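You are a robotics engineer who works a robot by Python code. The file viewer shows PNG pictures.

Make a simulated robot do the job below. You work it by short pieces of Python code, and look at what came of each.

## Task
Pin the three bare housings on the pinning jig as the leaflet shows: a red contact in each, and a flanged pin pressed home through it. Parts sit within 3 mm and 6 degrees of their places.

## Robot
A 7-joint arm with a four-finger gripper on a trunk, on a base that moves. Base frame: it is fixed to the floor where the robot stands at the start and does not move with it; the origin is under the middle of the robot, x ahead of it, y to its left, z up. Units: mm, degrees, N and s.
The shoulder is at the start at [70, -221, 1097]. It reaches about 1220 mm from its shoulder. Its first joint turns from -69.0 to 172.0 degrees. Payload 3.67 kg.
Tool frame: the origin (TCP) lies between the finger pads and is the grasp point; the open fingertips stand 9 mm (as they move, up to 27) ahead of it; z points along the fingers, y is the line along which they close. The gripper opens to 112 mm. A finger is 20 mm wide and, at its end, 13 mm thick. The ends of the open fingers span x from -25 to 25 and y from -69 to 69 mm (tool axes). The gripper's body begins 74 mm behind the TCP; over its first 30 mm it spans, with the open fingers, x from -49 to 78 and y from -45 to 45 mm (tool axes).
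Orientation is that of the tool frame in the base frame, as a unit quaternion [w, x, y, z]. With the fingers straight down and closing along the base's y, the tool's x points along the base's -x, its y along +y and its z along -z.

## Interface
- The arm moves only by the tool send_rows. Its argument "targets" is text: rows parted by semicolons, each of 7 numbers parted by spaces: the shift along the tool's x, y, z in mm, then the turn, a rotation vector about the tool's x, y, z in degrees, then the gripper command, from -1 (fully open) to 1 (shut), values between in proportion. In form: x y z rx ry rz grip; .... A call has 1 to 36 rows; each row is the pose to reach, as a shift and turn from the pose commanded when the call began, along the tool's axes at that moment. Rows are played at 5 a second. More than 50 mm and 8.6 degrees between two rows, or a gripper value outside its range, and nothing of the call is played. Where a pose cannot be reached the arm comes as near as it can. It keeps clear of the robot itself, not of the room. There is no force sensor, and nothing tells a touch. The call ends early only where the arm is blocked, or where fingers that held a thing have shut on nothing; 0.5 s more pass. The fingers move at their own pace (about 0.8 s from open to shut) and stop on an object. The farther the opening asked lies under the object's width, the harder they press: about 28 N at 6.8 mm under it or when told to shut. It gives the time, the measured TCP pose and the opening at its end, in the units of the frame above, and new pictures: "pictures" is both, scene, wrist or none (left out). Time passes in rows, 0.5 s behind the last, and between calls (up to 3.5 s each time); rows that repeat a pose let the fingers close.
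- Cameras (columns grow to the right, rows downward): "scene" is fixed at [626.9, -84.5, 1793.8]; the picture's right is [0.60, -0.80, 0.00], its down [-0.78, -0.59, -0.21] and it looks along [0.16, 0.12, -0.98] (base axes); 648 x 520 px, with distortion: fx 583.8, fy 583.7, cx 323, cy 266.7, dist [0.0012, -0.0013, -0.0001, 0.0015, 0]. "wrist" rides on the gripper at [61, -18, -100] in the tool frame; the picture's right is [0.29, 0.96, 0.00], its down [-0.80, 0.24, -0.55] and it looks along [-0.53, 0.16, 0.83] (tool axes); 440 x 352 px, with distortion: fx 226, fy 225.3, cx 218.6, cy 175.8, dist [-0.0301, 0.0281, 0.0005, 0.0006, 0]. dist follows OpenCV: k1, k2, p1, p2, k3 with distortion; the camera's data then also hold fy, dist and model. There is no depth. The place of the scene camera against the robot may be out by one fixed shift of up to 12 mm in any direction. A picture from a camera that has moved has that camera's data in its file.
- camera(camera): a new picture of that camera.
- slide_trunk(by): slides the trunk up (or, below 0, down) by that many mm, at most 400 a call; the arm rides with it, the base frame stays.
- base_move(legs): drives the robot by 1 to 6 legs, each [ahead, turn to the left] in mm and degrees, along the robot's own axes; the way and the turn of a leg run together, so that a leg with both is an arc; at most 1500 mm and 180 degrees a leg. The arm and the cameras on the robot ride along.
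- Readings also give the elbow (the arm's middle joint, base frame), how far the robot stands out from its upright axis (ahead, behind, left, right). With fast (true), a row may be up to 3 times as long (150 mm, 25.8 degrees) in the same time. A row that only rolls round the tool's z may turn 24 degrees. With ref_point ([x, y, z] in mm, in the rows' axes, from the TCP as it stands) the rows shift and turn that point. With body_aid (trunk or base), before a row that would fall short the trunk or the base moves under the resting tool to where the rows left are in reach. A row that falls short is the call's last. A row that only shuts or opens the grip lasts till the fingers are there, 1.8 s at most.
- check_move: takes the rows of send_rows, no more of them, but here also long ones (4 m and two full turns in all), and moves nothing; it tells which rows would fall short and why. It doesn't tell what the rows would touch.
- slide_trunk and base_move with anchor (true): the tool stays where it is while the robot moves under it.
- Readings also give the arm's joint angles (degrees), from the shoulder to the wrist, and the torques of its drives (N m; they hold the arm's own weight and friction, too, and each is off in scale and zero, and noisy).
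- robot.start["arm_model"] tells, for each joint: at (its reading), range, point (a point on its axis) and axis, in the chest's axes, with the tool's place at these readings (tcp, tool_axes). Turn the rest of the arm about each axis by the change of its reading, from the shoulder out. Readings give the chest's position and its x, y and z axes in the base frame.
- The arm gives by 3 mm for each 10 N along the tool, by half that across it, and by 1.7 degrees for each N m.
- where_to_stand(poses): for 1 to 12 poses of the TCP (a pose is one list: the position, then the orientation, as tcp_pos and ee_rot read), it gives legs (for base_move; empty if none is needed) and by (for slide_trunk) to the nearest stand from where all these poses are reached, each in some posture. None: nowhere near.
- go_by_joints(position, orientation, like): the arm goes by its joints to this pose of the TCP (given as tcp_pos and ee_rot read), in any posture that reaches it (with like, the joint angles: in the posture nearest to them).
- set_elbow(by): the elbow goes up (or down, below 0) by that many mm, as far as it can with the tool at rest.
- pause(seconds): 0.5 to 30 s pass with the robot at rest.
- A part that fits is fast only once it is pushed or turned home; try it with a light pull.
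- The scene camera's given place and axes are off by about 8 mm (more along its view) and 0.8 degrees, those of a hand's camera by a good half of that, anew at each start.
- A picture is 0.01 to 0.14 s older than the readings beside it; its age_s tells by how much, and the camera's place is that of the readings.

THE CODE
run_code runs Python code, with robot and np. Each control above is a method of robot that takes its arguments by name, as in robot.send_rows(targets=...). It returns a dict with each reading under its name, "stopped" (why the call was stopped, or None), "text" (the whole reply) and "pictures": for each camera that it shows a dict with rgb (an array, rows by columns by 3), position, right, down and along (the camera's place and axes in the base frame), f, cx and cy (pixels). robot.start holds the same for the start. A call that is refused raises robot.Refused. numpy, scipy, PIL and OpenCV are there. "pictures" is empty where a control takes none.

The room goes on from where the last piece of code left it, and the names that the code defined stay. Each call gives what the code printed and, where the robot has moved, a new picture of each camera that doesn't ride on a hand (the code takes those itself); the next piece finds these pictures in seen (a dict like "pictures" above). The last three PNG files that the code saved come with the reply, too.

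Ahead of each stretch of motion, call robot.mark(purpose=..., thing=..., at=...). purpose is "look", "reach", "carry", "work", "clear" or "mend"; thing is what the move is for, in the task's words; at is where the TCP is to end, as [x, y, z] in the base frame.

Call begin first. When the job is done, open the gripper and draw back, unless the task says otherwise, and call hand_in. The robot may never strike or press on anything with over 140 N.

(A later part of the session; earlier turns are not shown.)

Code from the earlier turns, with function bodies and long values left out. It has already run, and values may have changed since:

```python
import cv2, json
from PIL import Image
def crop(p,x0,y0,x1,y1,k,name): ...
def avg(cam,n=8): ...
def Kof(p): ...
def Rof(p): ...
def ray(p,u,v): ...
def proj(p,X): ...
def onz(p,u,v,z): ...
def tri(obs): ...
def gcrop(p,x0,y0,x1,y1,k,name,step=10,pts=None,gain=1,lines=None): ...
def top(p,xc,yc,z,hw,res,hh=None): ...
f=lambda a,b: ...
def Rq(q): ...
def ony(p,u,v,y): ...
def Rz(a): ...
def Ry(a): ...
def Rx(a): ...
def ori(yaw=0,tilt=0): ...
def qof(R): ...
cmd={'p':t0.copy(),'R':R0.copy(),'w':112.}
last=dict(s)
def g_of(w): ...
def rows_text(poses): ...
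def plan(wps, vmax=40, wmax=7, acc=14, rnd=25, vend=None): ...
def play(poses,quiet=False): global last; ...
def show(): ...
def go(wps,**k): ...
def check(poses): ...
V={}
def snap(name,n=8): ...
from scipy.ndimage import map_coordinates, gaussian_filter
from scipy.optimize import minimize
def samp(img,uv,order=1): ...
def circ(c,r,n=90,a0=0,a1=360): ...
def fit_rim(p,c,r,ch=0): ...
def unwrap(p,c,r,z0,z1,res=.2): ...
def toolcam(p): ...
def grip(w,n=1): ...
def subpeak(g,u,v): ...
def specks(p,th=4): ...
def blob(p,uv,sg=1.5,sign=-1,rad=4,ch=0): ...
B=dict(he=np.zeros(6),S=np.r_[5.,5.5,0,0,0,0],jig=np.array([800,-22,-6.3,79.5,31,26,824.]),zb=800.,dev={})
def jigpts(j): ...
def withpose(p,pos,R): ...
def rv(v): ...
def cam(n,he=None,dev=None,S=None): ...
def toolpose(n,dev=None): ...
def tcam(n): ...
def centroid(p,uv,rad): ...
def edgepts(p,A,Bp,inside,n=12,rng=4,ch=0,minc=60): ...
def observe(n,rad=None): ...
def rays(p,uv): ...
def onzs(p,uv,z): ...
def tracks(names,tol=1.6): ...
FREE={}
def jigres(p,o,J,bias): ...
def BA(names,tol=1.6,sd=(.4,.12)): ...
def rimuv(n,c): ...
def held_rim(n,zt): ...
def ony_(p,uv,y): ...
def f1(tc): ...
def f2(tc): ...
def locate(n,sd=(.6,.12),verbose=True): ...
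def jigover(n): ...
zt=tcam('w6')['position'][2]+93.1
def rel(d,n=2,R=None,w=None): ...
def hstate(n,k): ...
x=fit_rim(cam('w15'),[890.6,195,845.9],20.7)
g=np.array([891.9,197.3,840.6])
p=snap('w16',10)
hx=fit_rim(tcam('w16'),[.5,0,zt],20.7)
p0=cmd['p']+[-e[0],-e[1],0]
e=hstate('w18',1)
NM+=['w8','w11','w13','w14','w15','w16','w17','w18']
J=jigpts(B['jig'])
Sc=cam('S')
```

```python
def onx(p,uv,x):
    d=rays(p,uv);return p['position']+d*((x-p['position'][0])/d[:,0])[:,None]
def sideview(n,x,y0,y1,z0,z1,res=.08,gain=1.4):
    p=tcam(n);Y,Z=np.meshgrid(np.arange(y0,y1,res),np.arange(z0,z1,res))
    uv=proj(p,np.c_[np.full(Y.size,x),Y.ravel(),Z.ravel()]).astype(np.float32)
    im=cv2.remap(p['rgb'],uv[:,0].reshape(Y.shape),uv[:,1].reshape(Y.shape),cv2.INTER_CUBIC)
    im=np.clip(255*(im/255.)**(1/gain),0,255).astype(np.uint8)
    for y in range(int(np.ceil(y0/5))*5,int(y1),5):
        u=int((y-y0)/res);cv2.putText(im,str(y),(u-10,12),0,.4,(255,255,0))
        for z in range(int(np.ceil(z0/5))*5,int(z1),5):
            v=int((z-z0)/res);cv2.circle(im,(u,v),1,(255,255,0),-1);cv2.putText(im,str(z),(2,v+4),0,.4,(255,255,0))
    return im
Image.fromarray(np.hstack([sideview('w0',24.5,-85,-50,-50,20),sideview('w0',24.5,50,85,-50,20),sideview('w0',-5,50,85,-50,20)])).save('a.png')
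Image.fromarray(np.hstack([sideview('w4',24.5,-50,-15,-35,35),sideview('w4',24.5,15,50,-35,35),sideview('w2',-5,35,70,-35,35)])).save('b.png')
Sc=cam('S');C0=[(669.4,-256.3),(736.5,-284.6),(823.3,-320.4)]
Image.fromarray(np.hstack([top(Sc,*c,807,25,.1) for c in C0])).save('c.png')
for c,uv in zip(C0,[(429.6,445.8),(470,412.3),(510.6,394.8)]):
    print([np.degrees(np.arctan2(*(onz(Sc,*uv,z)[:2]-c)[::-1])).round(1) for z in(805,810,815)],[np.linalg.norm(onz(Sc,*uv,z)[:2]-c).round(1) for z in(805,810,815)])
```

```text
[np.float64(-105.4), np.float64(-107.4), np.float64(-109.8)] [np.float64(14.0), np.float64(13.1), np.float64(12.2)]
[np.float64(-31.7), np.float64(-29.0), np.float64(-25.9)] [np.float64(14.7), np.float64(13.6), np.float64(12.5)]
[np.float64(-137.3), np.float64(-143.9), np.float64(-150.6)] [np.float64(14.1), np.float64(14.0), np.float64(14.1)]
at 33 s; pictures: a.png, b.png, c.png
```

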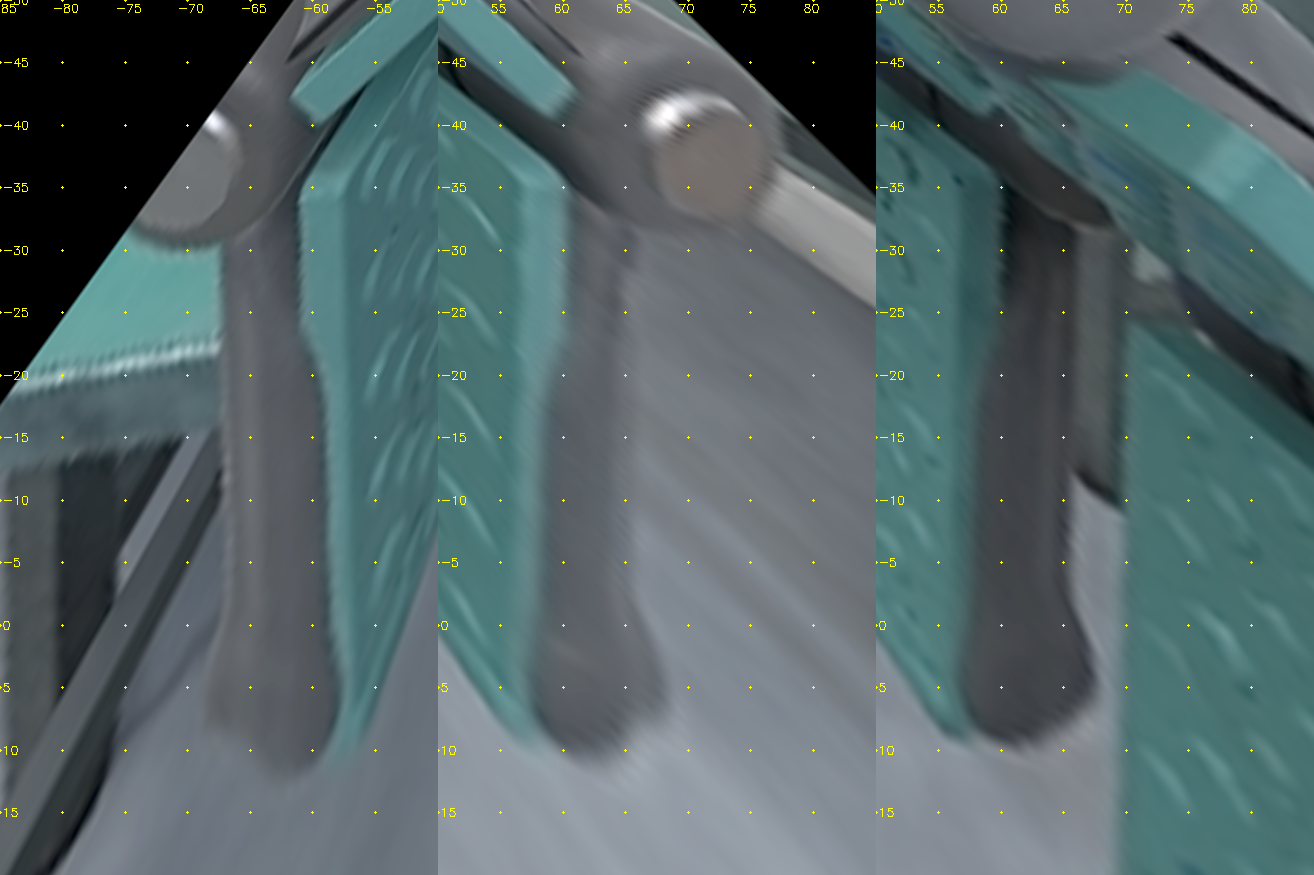

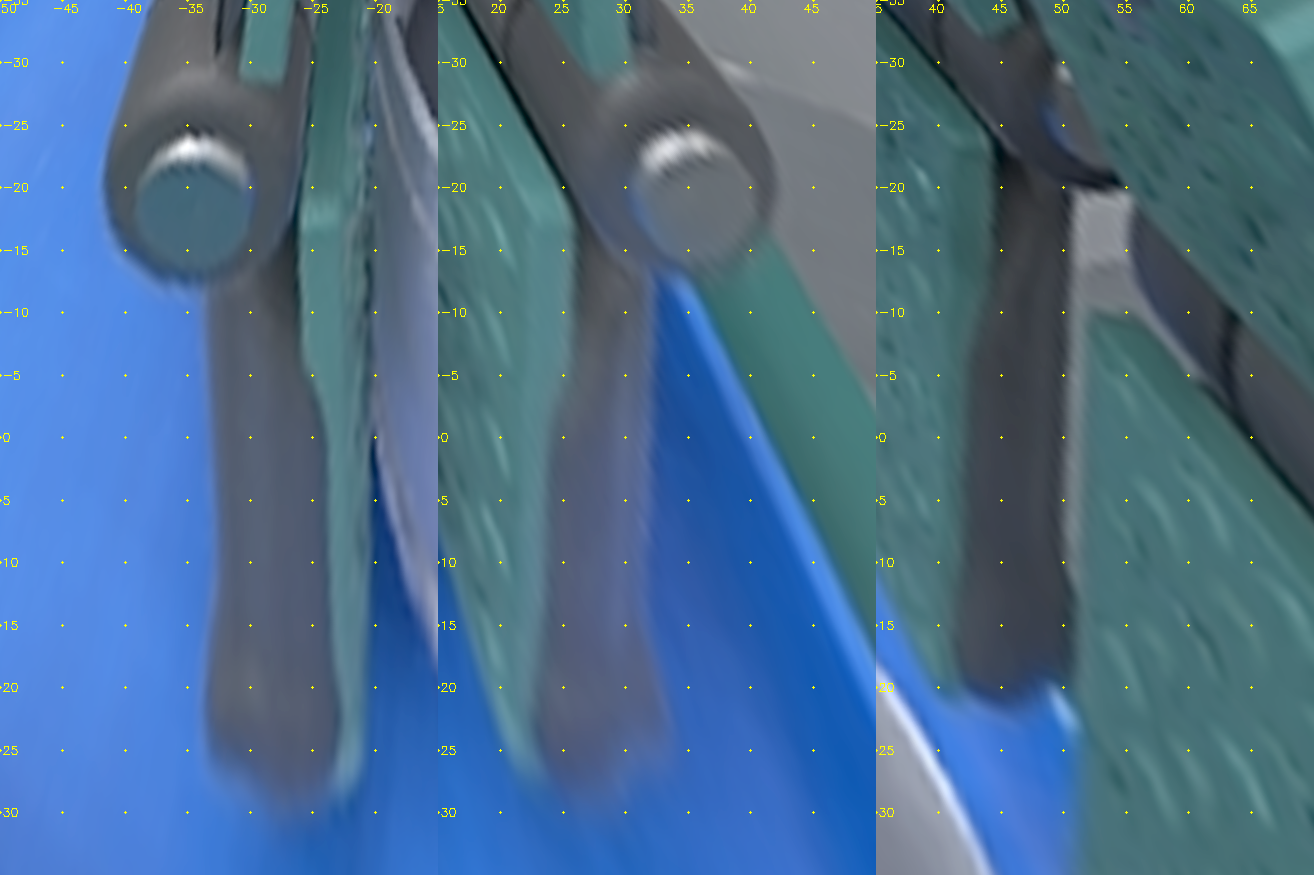

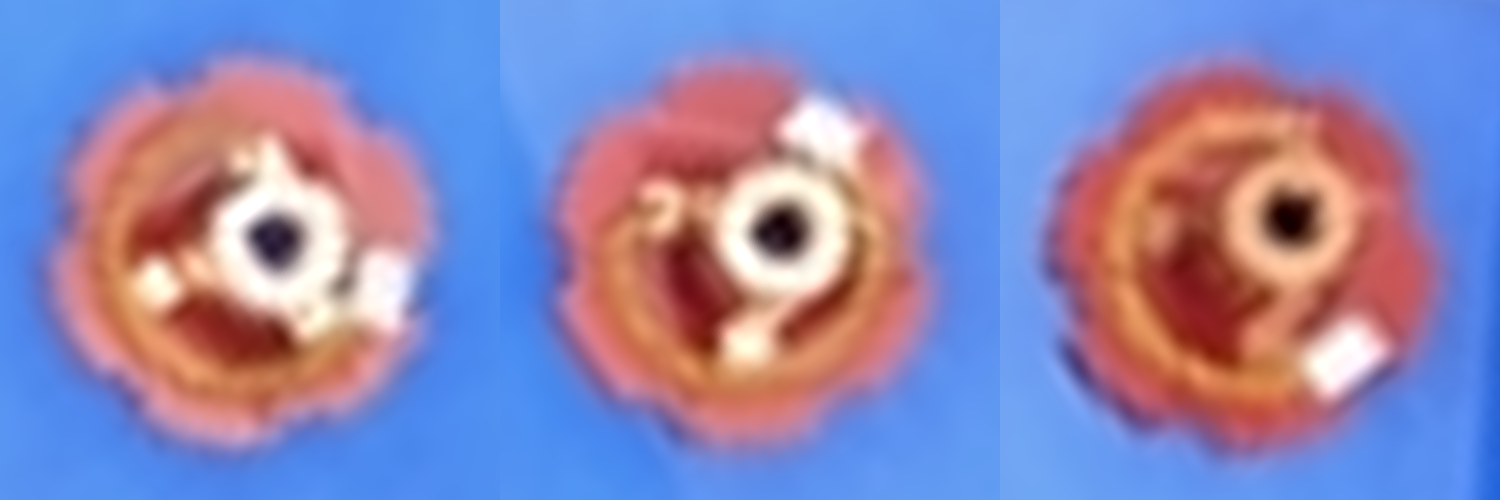

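```python
robot.mark(purpose='clear',thing='third housing',at=list(cmd['p']+[0,0,55]))
p0=cmd['p']+[0,0,2.5]
play([(p0,cmd['R'],30),(p0,cmd['R'],62)],quiet=True)
robot.mark(purpose='reach',thing='first red contact',at=[670,-256,843])
go([(p0+[0,0,60],ori(-5.8),62),([740,-90,921],ori(0),45),([695,-190,895],ori(5),36)],rnd=24)
p=snap('w19',16);locate('w19')
gcrop(p,0,0,440,352,3,'a.png',20)
```

```text
t 36.0 tcp [692.1, -190.6, 894.6] err [-2.9 -0.6 -0.4] rot err [ 0.12 -0.11 -0.07] w 36.3
   q [110.4, 47.3, 66.3, 111.6, 99.9, 77.1, -124.7] tq [37.29, -3.23, 14.31, -7.1, 0.08, -0.12, -0.2] elbow [427.0, -580.4, 1213.5] chest [0.2, -1.0, 1097.4]
w19 pts ['sf1', 'sf2', 'sb3'] edges 31 specks 13 dev [-0.12 -1.06  0.08 -0.01 -0.   -0.06] tcp est [ 691.45 -190.38  894.15] cmd-est [3.55 0.38 0.85] rot [ 0.18 -0.18  0.07]
at 36 s; pictures: scene, a.png
```

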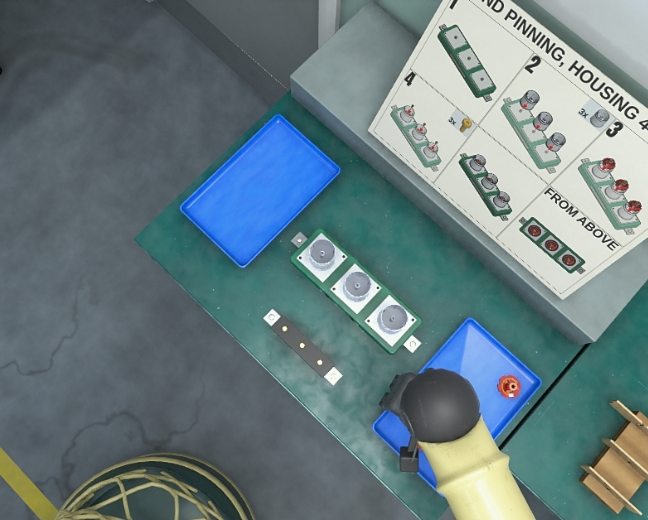

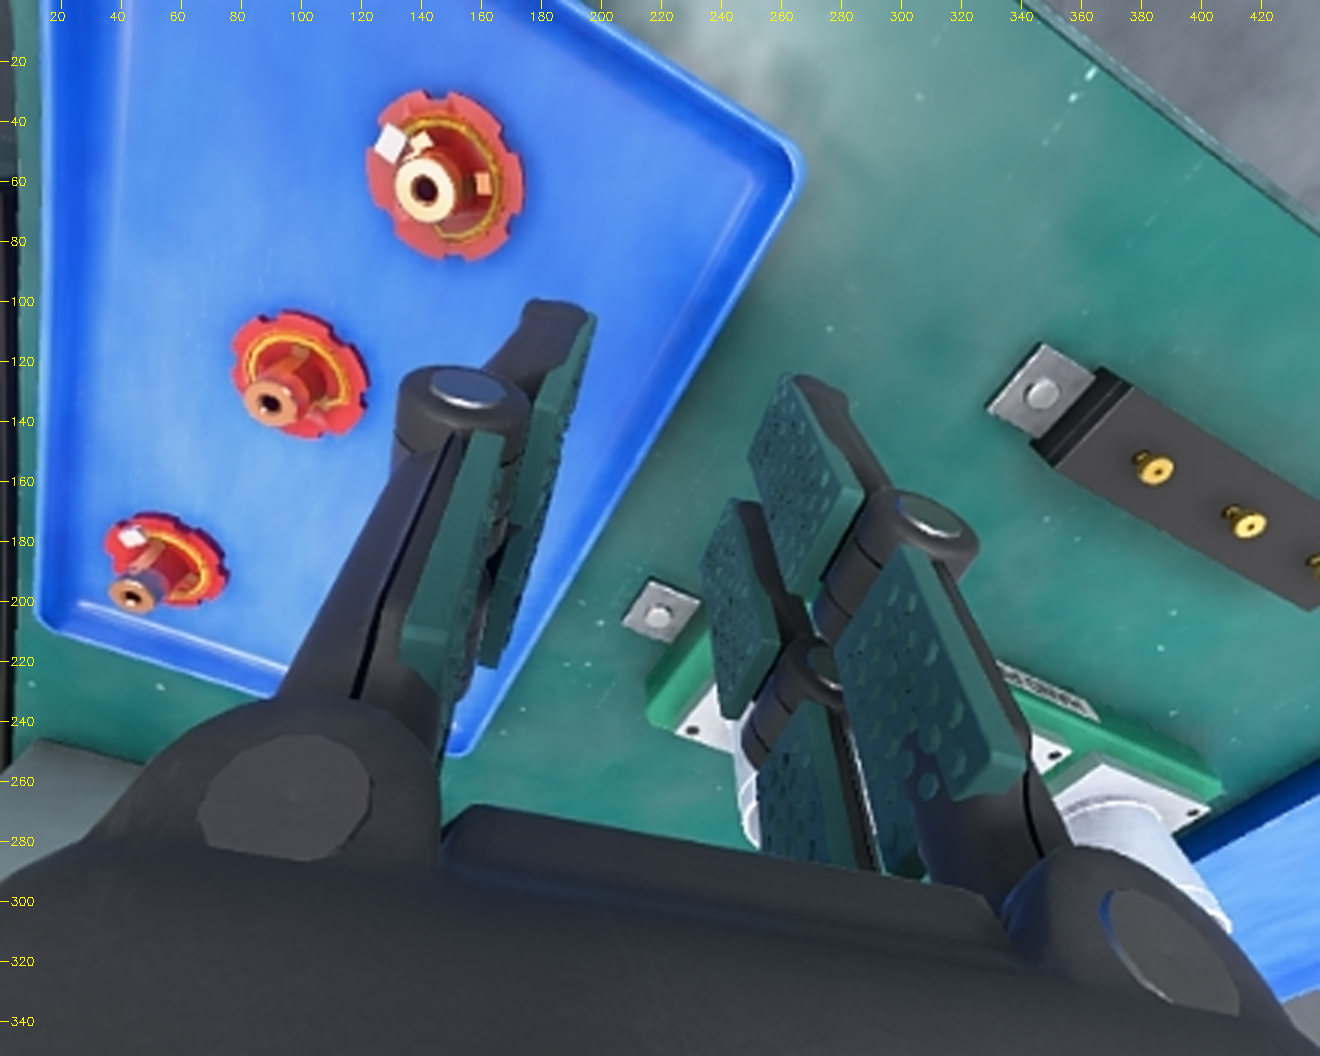

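```python
p=cam('w19')
Image.fromarray(np.hstack([gcrop(p,115,25,180,92,11,None),gcrop(p,68,92,133,159,11,None)])).save('a.png')
Image.fromarray(np.hstack([gcrop(p,28,160,83,215,13,None),gcrop(p,370,138,425,193,13,None)])).save('b.png')
for a,b in [((141.3,62.7),(426,439.3)),((90,134),(464.2,416)),((44.2,199),(512.7,386)),((385,157),(319.3,362)),((416.3,174.5),(301.7,345))]:
    a2=blob(p,a,1.5 if a[0]<300 else .8,rad=2);b2=blob(Sc,b,1,sign=-1 if a[0]<300 else 1,rad=2)
    print(a2,b2,tri([(p,*a2),(Sc,*(b2 if b2 is not None else b))]))
print('tab',tri([(p,129.7,47.3),(Sc,429.6,445.8)]),tri([(p,44,178.5),(Sc,510.6,394.8)]))
Image.fromarray(np.hstack([top(p,*c,805,25,.1) for c in C0])).save('c.png')
```

```text
[141.79  63.18] [425.97 439.29] (array([ 669.72, -255.72,  821.72]), [array([-0.5, -0.3]), array([-0.1, -0.2])])
[ 89.78 134.09] [464.33 415.93] (array([ 736.55, -283.92,  823.29]), [array([-0.3, -0.1]), array([-0.1, -0.1])])
[ 43.6  198.22] [512.72 386.08] (array([ 823.12, -320.21,  823.25]), [array([-0., -0.]), array([-0., -0.])])
[385.72 156.89] [319.37 361.96] (array([663.58, -46.92, 824.1 ]), [array([ 0.1, -0.1]), array([ 0., -0.])])
[416.56 175.17] [301.69 345.01] (array([667.87,  -7.17, 824.1 ]), [array([ 0.1, -0.1]), array([ 0., -0.])])
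tab (array([ 665.68, -268.97,  808.12]), [array([-0.3, -0.3]), array([-0.1, -0.1])]) (array([ 812.43, -328.85,  808.17]), [array([-0.3, -0.1]), array([-0.1, -0.2])])
at 36 s; pictures: a.png, b.png, c.png
```

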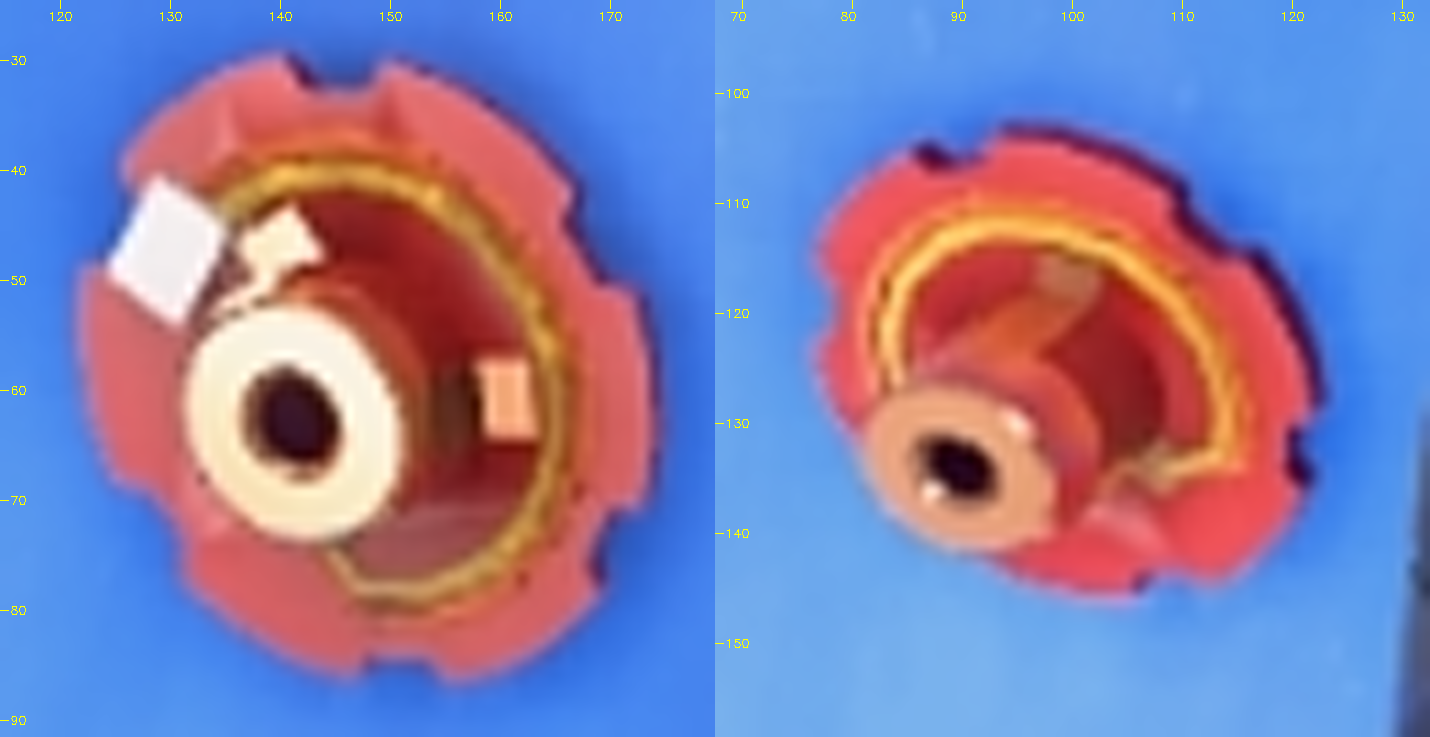

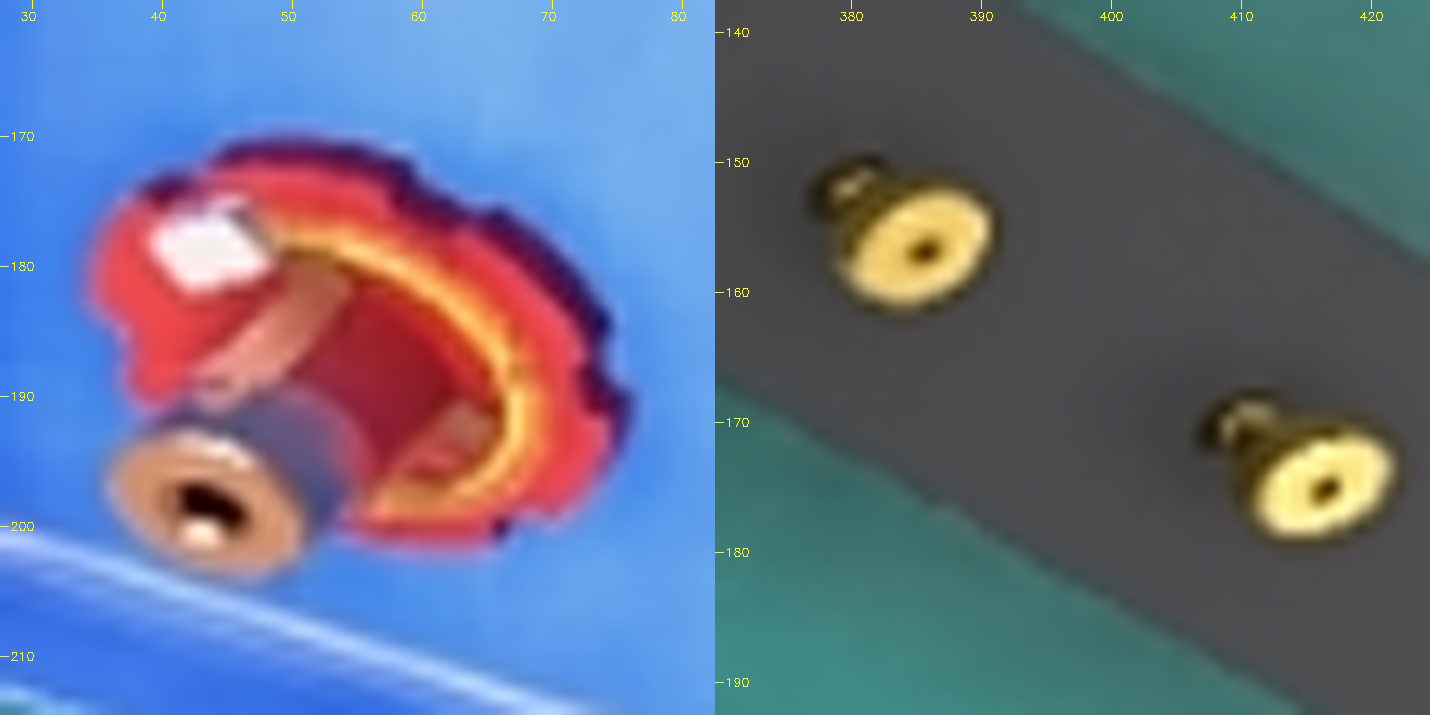

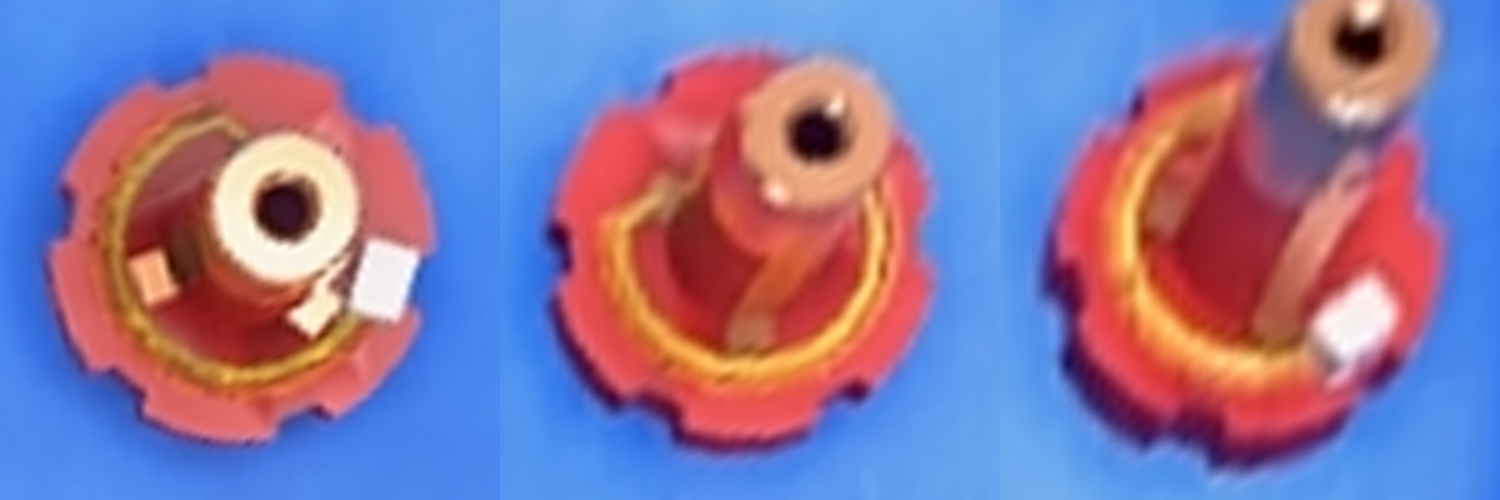

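```python
def disc_outline(ang,r=19.3,rn=17.3,hw=2.8):
    P=[];N=[]
    for k in range(6):
        a0=np.radians(ang+60*k);u=np.array([np.cos(a0),np.sin(a0)]);v=np.array([-u[1],u[0]])
        for s_ in(-1.5,0,1.5): P.append(u*rn+v*s_);N.append(u)
        for sg in(-1,1):
            for rr in(18.0,18.3,18.6): P.append(u*rr+v*sg*hw);N.append(-v*sg)
        for da in np.linspace(12,48,9):
            a=a0+np.radians(da);w=np.array([np.cos(a),np.sin(a)]);P.append(w*r);N.append(w)
    return np.array(P),np.array(N)
def redness(p):
    f=p['f32'];return f[...,0]-np.maximum(f[...,1],f[...,2])
def fit_disc(p,c,z,ang,sg=(1.2,.6)):
    x=np.array([c[0],c[1],ang,1.])
    for s_ in sg:
        g=gaussian_filter(np.clip(redness(p),0,90),s_)
        def f(x):
            P,N=disc_outline(x[2]);P=P*x[3]+x[:2];Z=np.full((len(P),1),z)
            return -(samp(g,proj(p,np.c_[P-N*.5,Z]))-samp(g,proj(p,np.c_[P+N*.5,Z]))).mean()
        x=minimize(f,x,method='Nelder-Mead',options=dict(initial_simplex=np.vstack([x,x+np.diag([.7,.7,3,.02])]),xatol=.003,fatol=.001)).x
    return x
def disc_pts(p,x,z):
    P,_=disc_outline(x[2]);return proj(p,np.c_[P*x[3]+x[:2],np.full(len(P),z)])
def fit_circle(p,c,r,img,sign=1,d=.5,fixr=False,sgs=(1.2,.6),a0=0,a1=360):
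    x=np.array([c[0],c[1],r],float)
    for s_ in sgs:
        g=gaussian_filter(img,s_)
        def f(x):
            rr=r if fixr else x[2];cc=[x[0],x[1],c[2]]
            return -sign*(samp(g,proj(p,circ(cc,rr-d,90,a0,a1)))-samp(g,proj(p,circ(cc,rr+d,90,a0,a1)))).mean()
        x=minimize(f,x,method='Nelder-Mead',options=dict(initial_simplex=np.vstack([x,x+np.eye(3)*.5]),xatol=.005,fatol=.001)).x
    return x
for c,a in zip(C0,(-101.5,-22,-136)):
    print(fit_disc(p,c,805,a),fit_disc(Sc,c,805,a),fit_circle(p,[*c,823.2],6.5,p['f32'][...,0]+p['f32'][...,1]))
GX=15
hub=np.array([669.7,-255.6,823.2]);Rg=ori(5)
pre=hub-Rg@[GX,0,21.5]+[2.8,1,18]
robot.mark(purpose='reach',thing='first red contact',at=list(pre-[0,0,18]))
go([(pre,Rg,30)])
snap('w20',16);R,t=locate('w20');p=cam('w20')
x=fit_disc(p,hub,805,-101.5);print(x)
gcrop(p,0,0,440,352,3,'a.png',20,pts=np.vstack([disc_pts(p,x,805),proj(p,circ([x[0],x[1],823.2],6.5,30))]))
```

```text
[ 669.41 -255.33 -100.73    0.97] [ 669.3  -255.72  -99.73    0.91] [ 669.57 -255.34    6.5 ]
[ 736.57 -283.75  -28.11    0.98] [ 736.37 -284.15  -27.25    0.92] [ 736.83 -283.67    6.6 ]
[ 823.05 -319.99 -135.46    0.98] [ 823.03 -320.17 -134.83    0.93] [ 823.33 -320.47    6.72]
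t 38.0 tcp [684.7, -254.2, 861.1] err [-2.74 -0.91 -1.6 ] rot err [-0.02  0.46  0.04] w 29.1
   q [109.7, 53.2, 63.4, 112.4, 97.3, 76.1, -129.5] tq [37.2, -2.85, 14.54, -7.16, -0.13, -0.25, -0.3] elbow [394.9, -618.6, 1194.5] chest [0.1, -1.2, 1097.4]
w20 pts ['sf2', 'sf3'] edges 21 specks 4 dev [-0.22 -0.55 -1.34 -0.09  0.1  -0.02] tcp est [ 684.68 -254.67  860.66] cmd-est [2.77 1.38 2.04] rot [0.04 0.25 0.1 ]
[ 669.55 -255.21 -100.89    0.97]
at 38 s; pictures: scene, a.png
```

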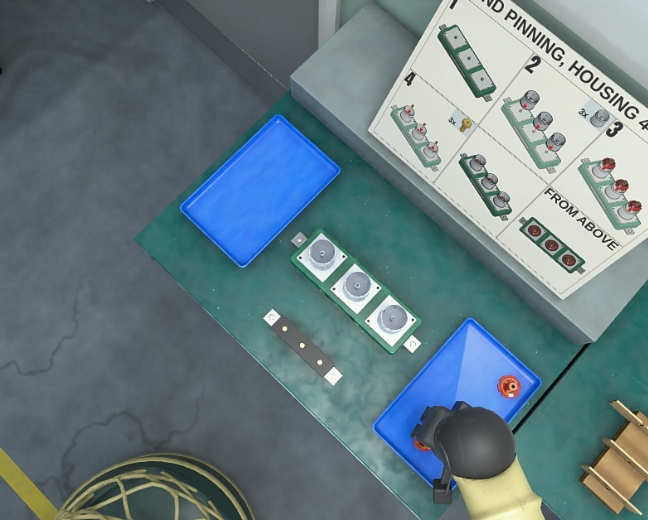

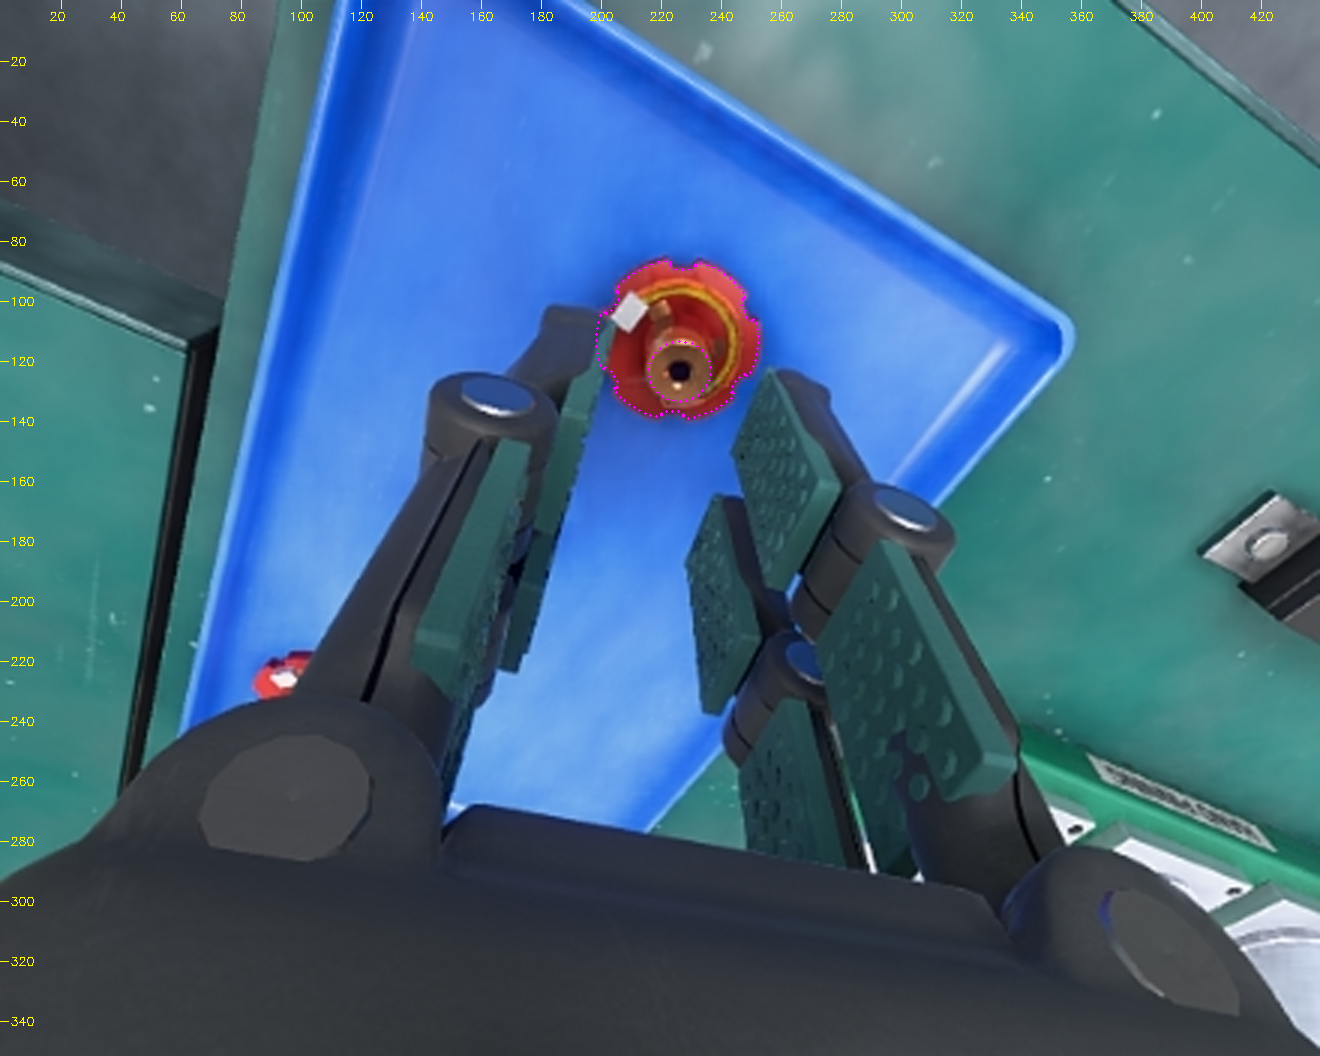

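```python
hub=np.array([x[0],x[1],823.2]);d=hub-R@[GX,0,21.5]-t;print(d)
g=cmd['p']+d
play(plan([(g,Rg,24)],vend=8)+[(g,Rg,24),(g,Rg,0)])
snap('w21',16);R,t=locate('w21');p=cam('w21')
x=fit_disc(p,hub,805,-101);print(x,R.T@(np.array([x[0],x[1],823.2])-t))
gcrop(p,170,70,290,190,9,'a.png',10,pts=np.vstack([disc_pts(p,x,805),proj(p,circ([x[0],x[1],823.2],6.5,30))]))
Image.fromarray(sideview('w21',24.5,-35,35,-35,35)).save('b.png')
```

```text
[ -0.09   0.78 -16.02]
t 39.4 tcp [685.6, -252.8, 847.1] err [-1.75 -0.29  0.42] rot err [-0.24  0.22  0.04] w 14.5
   q [108.9, 52.8, 62.7, 112.4, 96.1, 75.0, -128.9] tq [35.9, -2.07, 13.49, -6.68, -0.04, -0.26, -0.15] elbow [396.8, -617.1, 1190.9] chest [0.1, -1.2, 1097.4]
w21 pts ['sf2'] edges 11 specks 4 dev [-0.05 -0.35 -0.58 -0.07  0.04 -0.04] tcp est [ 684.74 -253.04  846.74] cmd-est [ 2.61  0.53 -0.07] rot [-0.29  0.13  0.12]
[ 669.45 -254.6  -100.69    0.97] [15.3  -0.07 23.58]
at 39 s; pictures: scene, a.png, b.png
```

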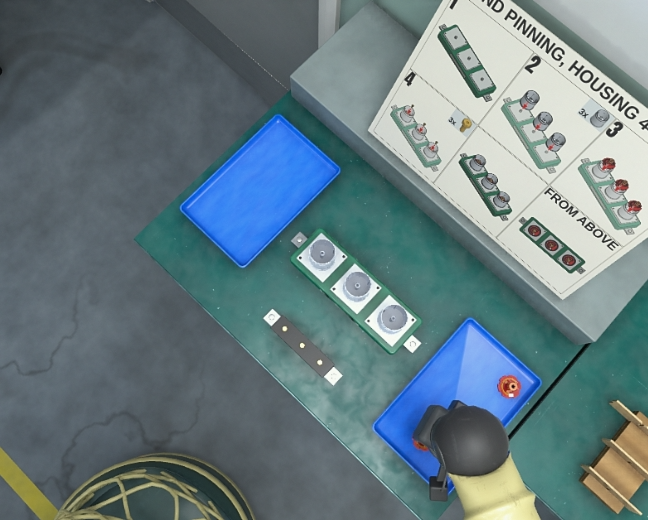

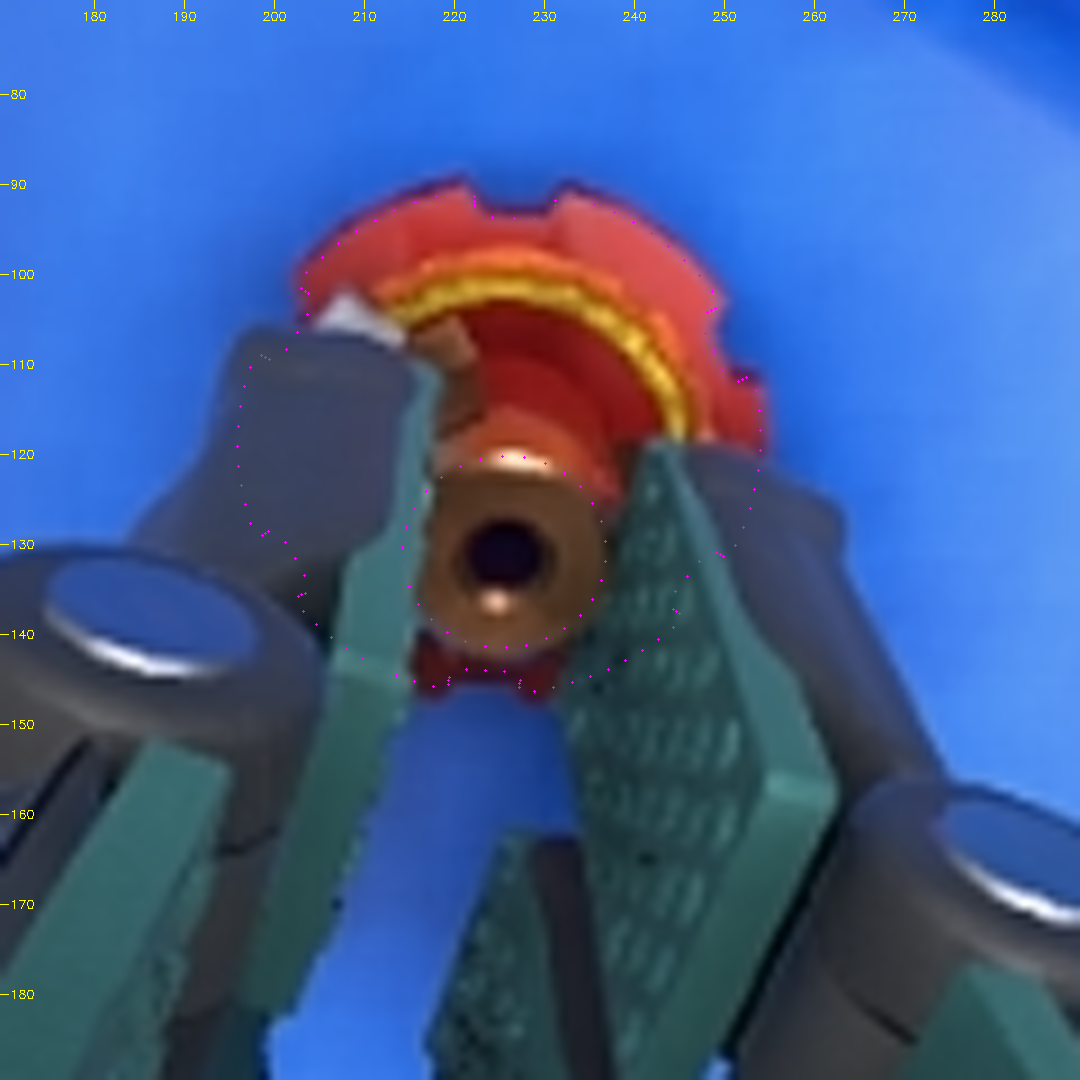

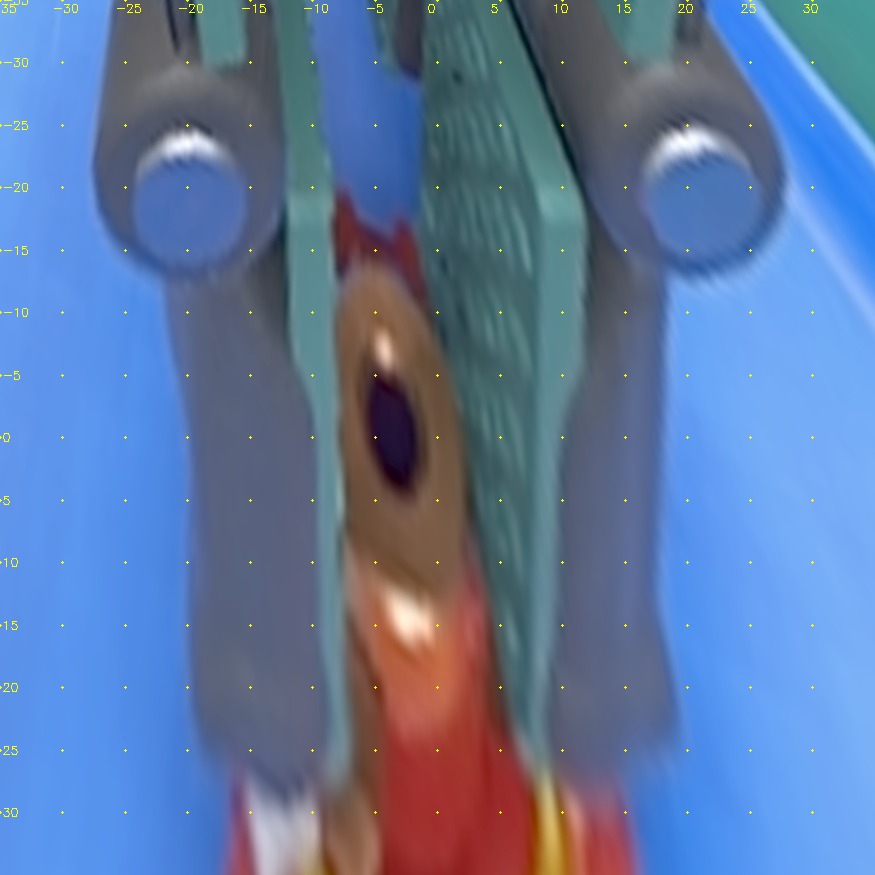

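```python
NM+=['w19','w20']
def hubuv(n,c):
    p=cam(n);x=fit_circle(p,[*c,823.2],2.5,p['f32'][...,0],sign=-1);return (n,proj(p,[x[0],x[1],823.2])[0])
FREE['c1']=(np.array([669.5,-255.3,823.2]),[hubuv(n,(669.5,-255.3)) for n in('w19','w20','S')])
BA(NM,1.3,sd=(.65,.08));J=jigpts(B['jig']);ZR=B['jig'][6]+44.5
ims=[]
for n,k in(('w18',1),('w17',2),('w13',3)):
    c=fit_rim(cam(n),J['c%d'%k]+[0,0,44.5],20.7);print(k,c);ims.append(unwrap(cam(n),c,19.3,825,872))
Image.fromarray(np.vstack(ims)).save('b.png')
Rp=ori(-50.2)
tgt=J['c3']+[0,0,44.5+7]-Rp@[15.3,0,45.3]+[2.3,1.8,.5]
robot.mark(purpose='carry',thing='first red contact',at=list(tgt-[0,0,24]))
go([(g+[0,0,45],Rg,0),(tgt+[-35,-45,12],ori(-42),0),(tgt+[0,0,12],Rp,0),(tgt,Rp,0)],rnd=25,vend=8)
snap('w22',16);R,t=locate('w22');p=cam('w22')
gcrop(p,0,0,440,352,3,'a.png',20,pts=jigover('w22'))
```

```text
tracks 59 med 0.19493358159593188 out 0.0022058823529411764
he [ 1.01 -0.41  0.36  0.11  0.17 -0.26] [0.4  0.25 0.7  0.04 0.04 0.06]
S [-3.36 14.76 -6.36 -0.49 -0.51  0.16]
jig [797.06 -20.75  -6.03  77.94  30.59  25.97 826.08] [0.44 0.3  0.06 0.09 0.08 0.04 0.74] zb 798.3714937485584 bias [-0.29 -0.08]
w0 [ 0.12  0.04  0.01  0.02 -0.01 -0.01] tcp reading-est [-0.28 -0.16 -0.43] cmd-est [-0.28 -0.16 -0.43]
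w1 [-0.56  0.58  0.13  0.02  0.01 -0.02] tcp reading-est [1.03 0.21 1.07] cmd-est [ 1.93 -0.99  0.67]
w2 [-1.09  0.19 -0.17  0.    0.08  0.06] tcp reading-est [ 0.41 -0.72 -0.46] cmd-est [0.71 0.38 0.34]
w3 [ 0.29 -0.19  0.01 -0.04 -0.04 -0.01] tcp reading-est [ 1.37  0.37 -0.2 ] cmd-est [2.07 1.27 0.5 ]
w5 [ 0.99  0.31 -0.14 -0.06 -0.05  0.02] tcp reading-est [ 0.99 -0.16  0.46] cmd-est [ 0.59  1.64 -0.84]
w6 [-0.45  0.33 -0.3   0.03  0.01  0.02] tcp reading-est [ 1.81 -0.52  0.47] cmd-est [2.81 1.58 0.67]
w8 [0.68 0.79 0.79 0.01 0.   0.03] tcp reading-est [ 0.55 -0.44  0.46] cmd-est [ 1.9   1.86 -1.34]
w11 [ 0.3  -0.33  0.34 -0.   -0.01  0.  ] tcp reading-est [-0.26  0.02  0.22] cmd-est [0.54 0.82 0.22]
w13 [-0.55 -0.13  0.79  0.01 -0.04 -0.02] tcp reading-est [1.45 0.36 1.2 ] cmd-est [3.2  2.01 0.23]
w14 [0.27 0.18 0.3  0.03 0.01 0.01] tcp reading-est [ 1.39 -0.17 -1.41] cmd-est [ 2.62  1.52 -2.89]
w15 [ 0.08 -0.21 -1.7   0.02 -0.01  0.01] tcp reading-est [ 1.48  0.44 -0.54] cmd-est [ 0.88  2.24 -0.24]
w16 [-0.17 -0.45  0.66 -0.02  0.    0.01] tcp reading-est [1.05 0.52 0.2 ] cmd-est [ 0.35  3.62 -0.1 ]
w17 [ 0.21 -0.51  0.03 -0.01  0.03 -0.03] tcp reading-est [0.42 0.76 0.27] cmd-est [ 1.61  1.21 -0.21]
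w18 [-0.05  0.39 -1.37 -0.02 -0.01 -0.03] tcp reading-est [ 0.13 -0.26  1.07] cmd-est [ 1.72  1.9  -3.7 ]
w19 [ 0.06 -0.7   0.06  0.02 -0.02 -0.02] tcp reading-est [ 0.46 -0.58  0.47] cmd-est [3.36 0.02 0.87]
w20 [-0.24 -0.25 -1.07 -0.08  0.1  -0.01] tcp reading-est [0.04 0.18 0.17] cmd-est [2.78 1.08 1.77]
h1a [752.24 221.65 845.22] [0.65 0.42 1.11]
h1b [763.77 249.14 846.33] [0.64 0.39 1.02]
h2 [816.5  230.1  845.92] [0.56 0.36 0.83]
h3 [890.15 195.21 845.92] [0.59 0.37 0.85]
c1 [ 669.35 -254.96  823.68] [0.56 0.45 1.  ]
1 [804.89  56.05  20.76]
2 [796.85 -21.08  20.75]
3 [788.61 -98.63  20.73]
t 42.7 tcp [801.3, -108.4, 924.5] err [ 0.33 -0.18  1.12] rot err [ 0.1  -0.05  0.04] w 14.5
   q [110.9, 32.5, 65.4, 93.3, 107.2, 76.6, -74.9] tq [45.39, 0.97, 14.86, -8.36, 0.05, -0.22, -0.06] elbow [500.3, -474.2, 1244.8] chest [0.2, -0.9, 1097.4]
w22 pts ['sb1', 'sb2', 'sf3'] edges 67 specks 15 dev [ 0.21  0.28  0.23 -0.01 -0.04  0.01] tcp est [ 799.71 -108.57  923.85] cmd-est [ 1.26  0.35 -0.47] rot [-0.07 -0.13  0.13]
at 43 s; pictures: scene, b.png, a.png
```

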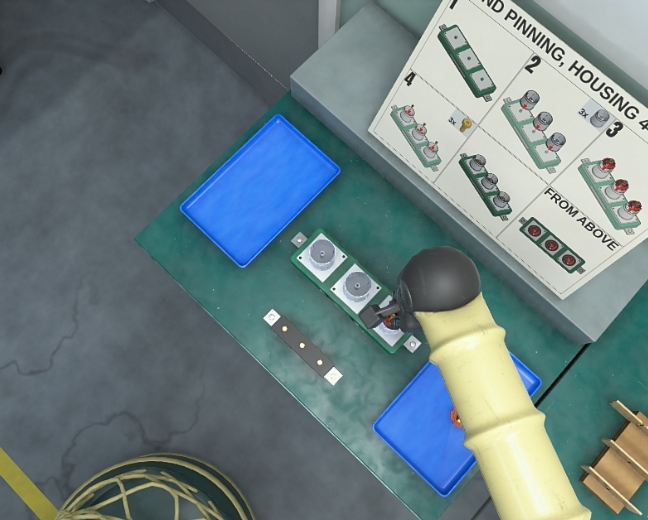

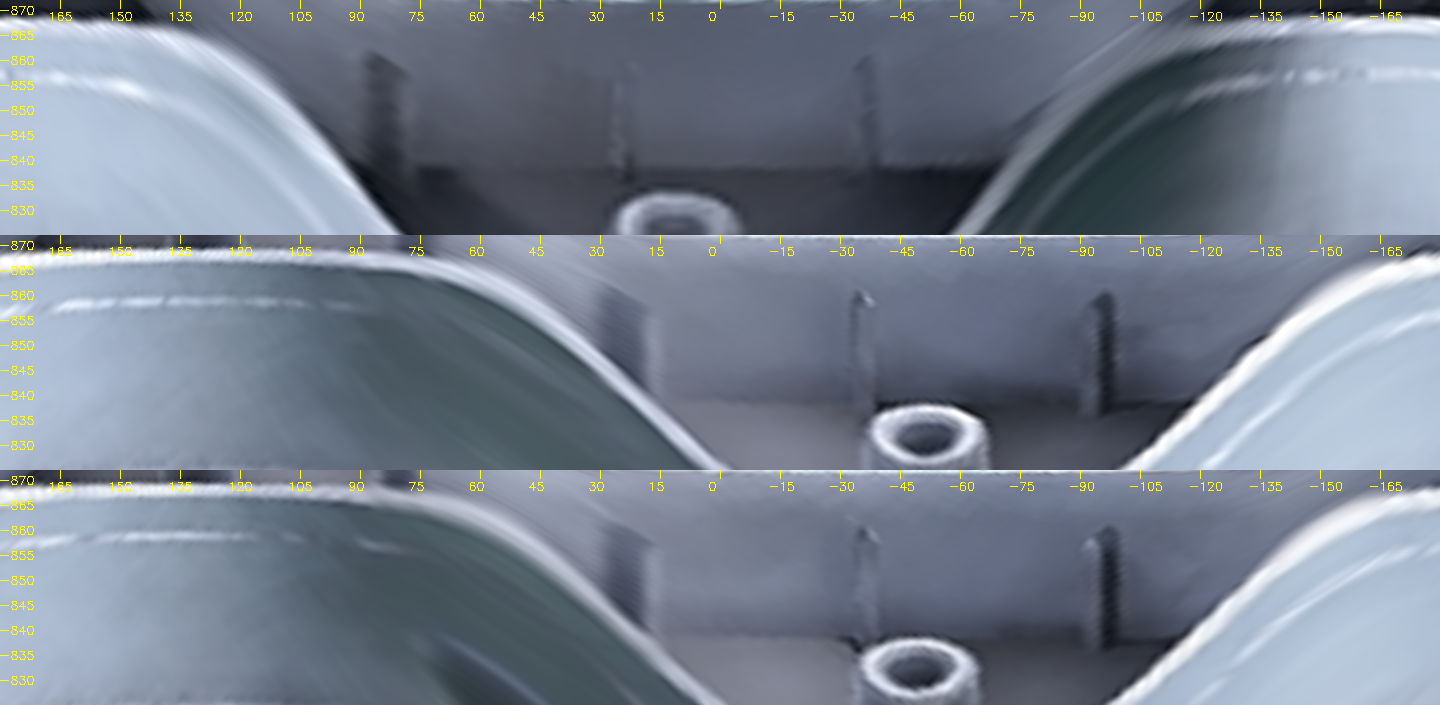

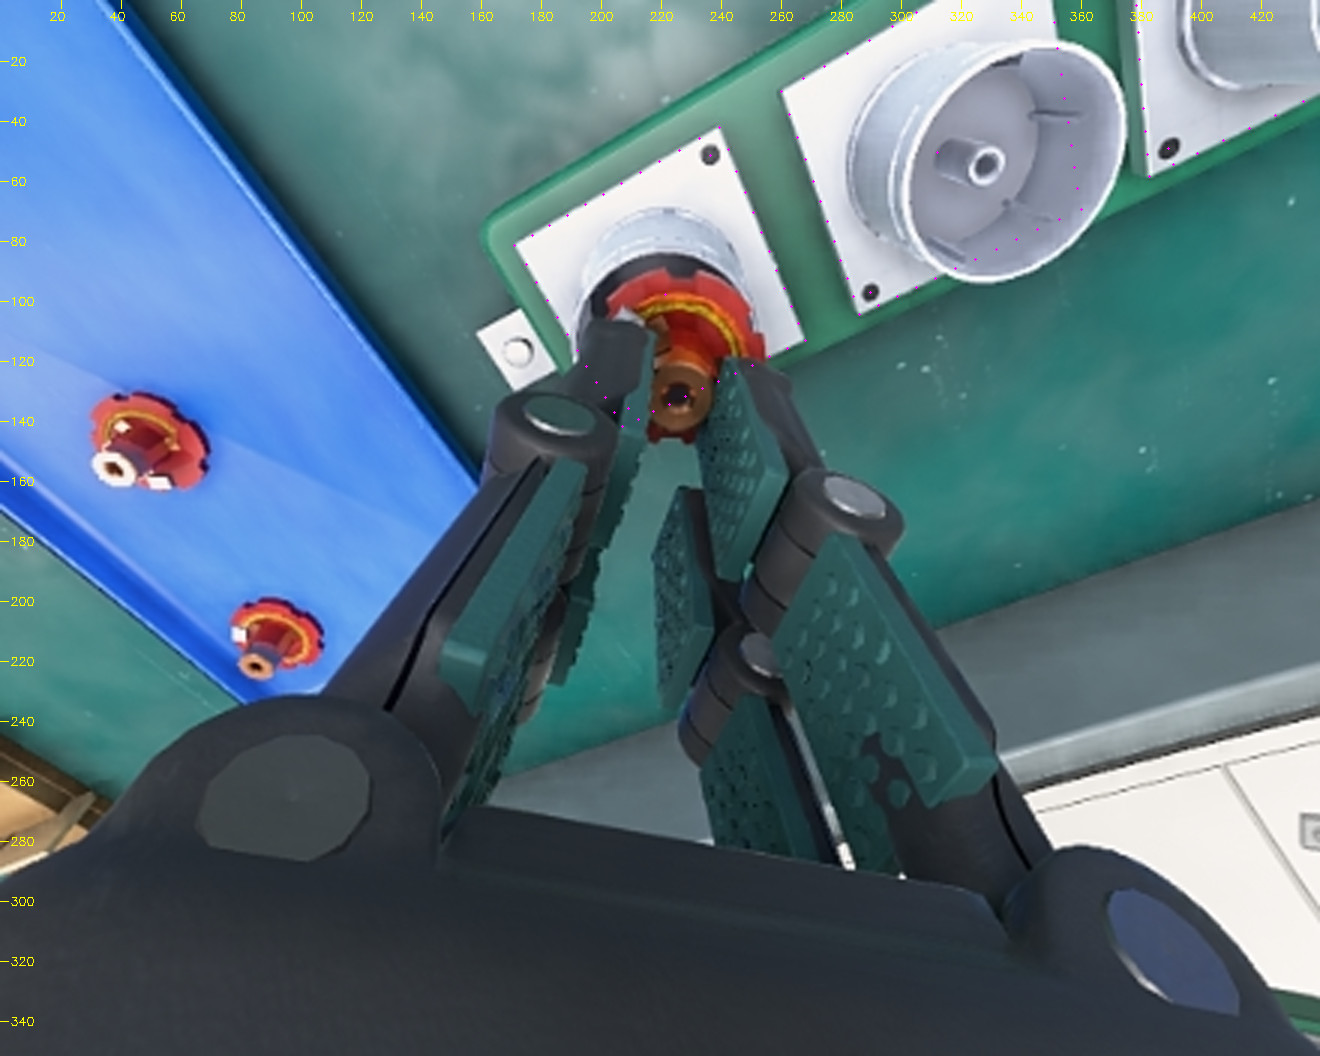

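```python
HC={1:np.array([805.0,56.3]),2:np.array([796.85,-21.08]),3:np.array([788.61,-98.63])}
def cstate(n,k,zh,pic=True,ang0=-74.2):
    R,t=toolpose(n);tc=tcam(n)
    x=fit_disc(tc,[15.3,0],zh+18.2,ang0); h=fit_circle(tc,[15.3,0,zh],2.6,tc['f32'][...,0],sign=-1)
    c=t+R@[x[0],x[1],zh+22];u=R@[np.cos(np.radians(x[2])),np.sin(np.radians(x[2])),0]
    e=c-[*HC[k],ZR];a=np.degrees(np.arctan2(u[1],u[0]))
    print('disc',x,'hole',h,'bottom-rim',e,'notch',a.round(1),'tips-rim',(t[2]-27-ZR).round(1))
    if pic: gcrop(tc,170,60,290,180,8,'a.png',10,pts=np.vstack([disc_pts(tc,x,zh+18.2),proj(tc,circ([h[0],h[1],zh],h[2],20)),proj(cam(n),circ([*HC[k],ZR],20.7,60))]))
    return e,a
cstate('w21',3,23.2,False)
e,a=cstate('w22',3,23.2)
print(fit_rim(cam('w22'),[*HC[2],ZR],20.7))
```

```text
disc [ 15.44  -0.04 -74.09   0.96] hole [15.46 -0.04  2.47] bottom-rim [-119.34 -156.06  -68.99] notch -100.8 tips-rim -50.8
disc [ 15.54  -0.17 -74.32   0.99] hole [15.51 -0.1   2.28] bottom-rim [1.1  1.8  8.03] notch -155.7 tips-rim 26.3
[796.87 -21.39  20.76]
at 43 s; pictures: a.png
```

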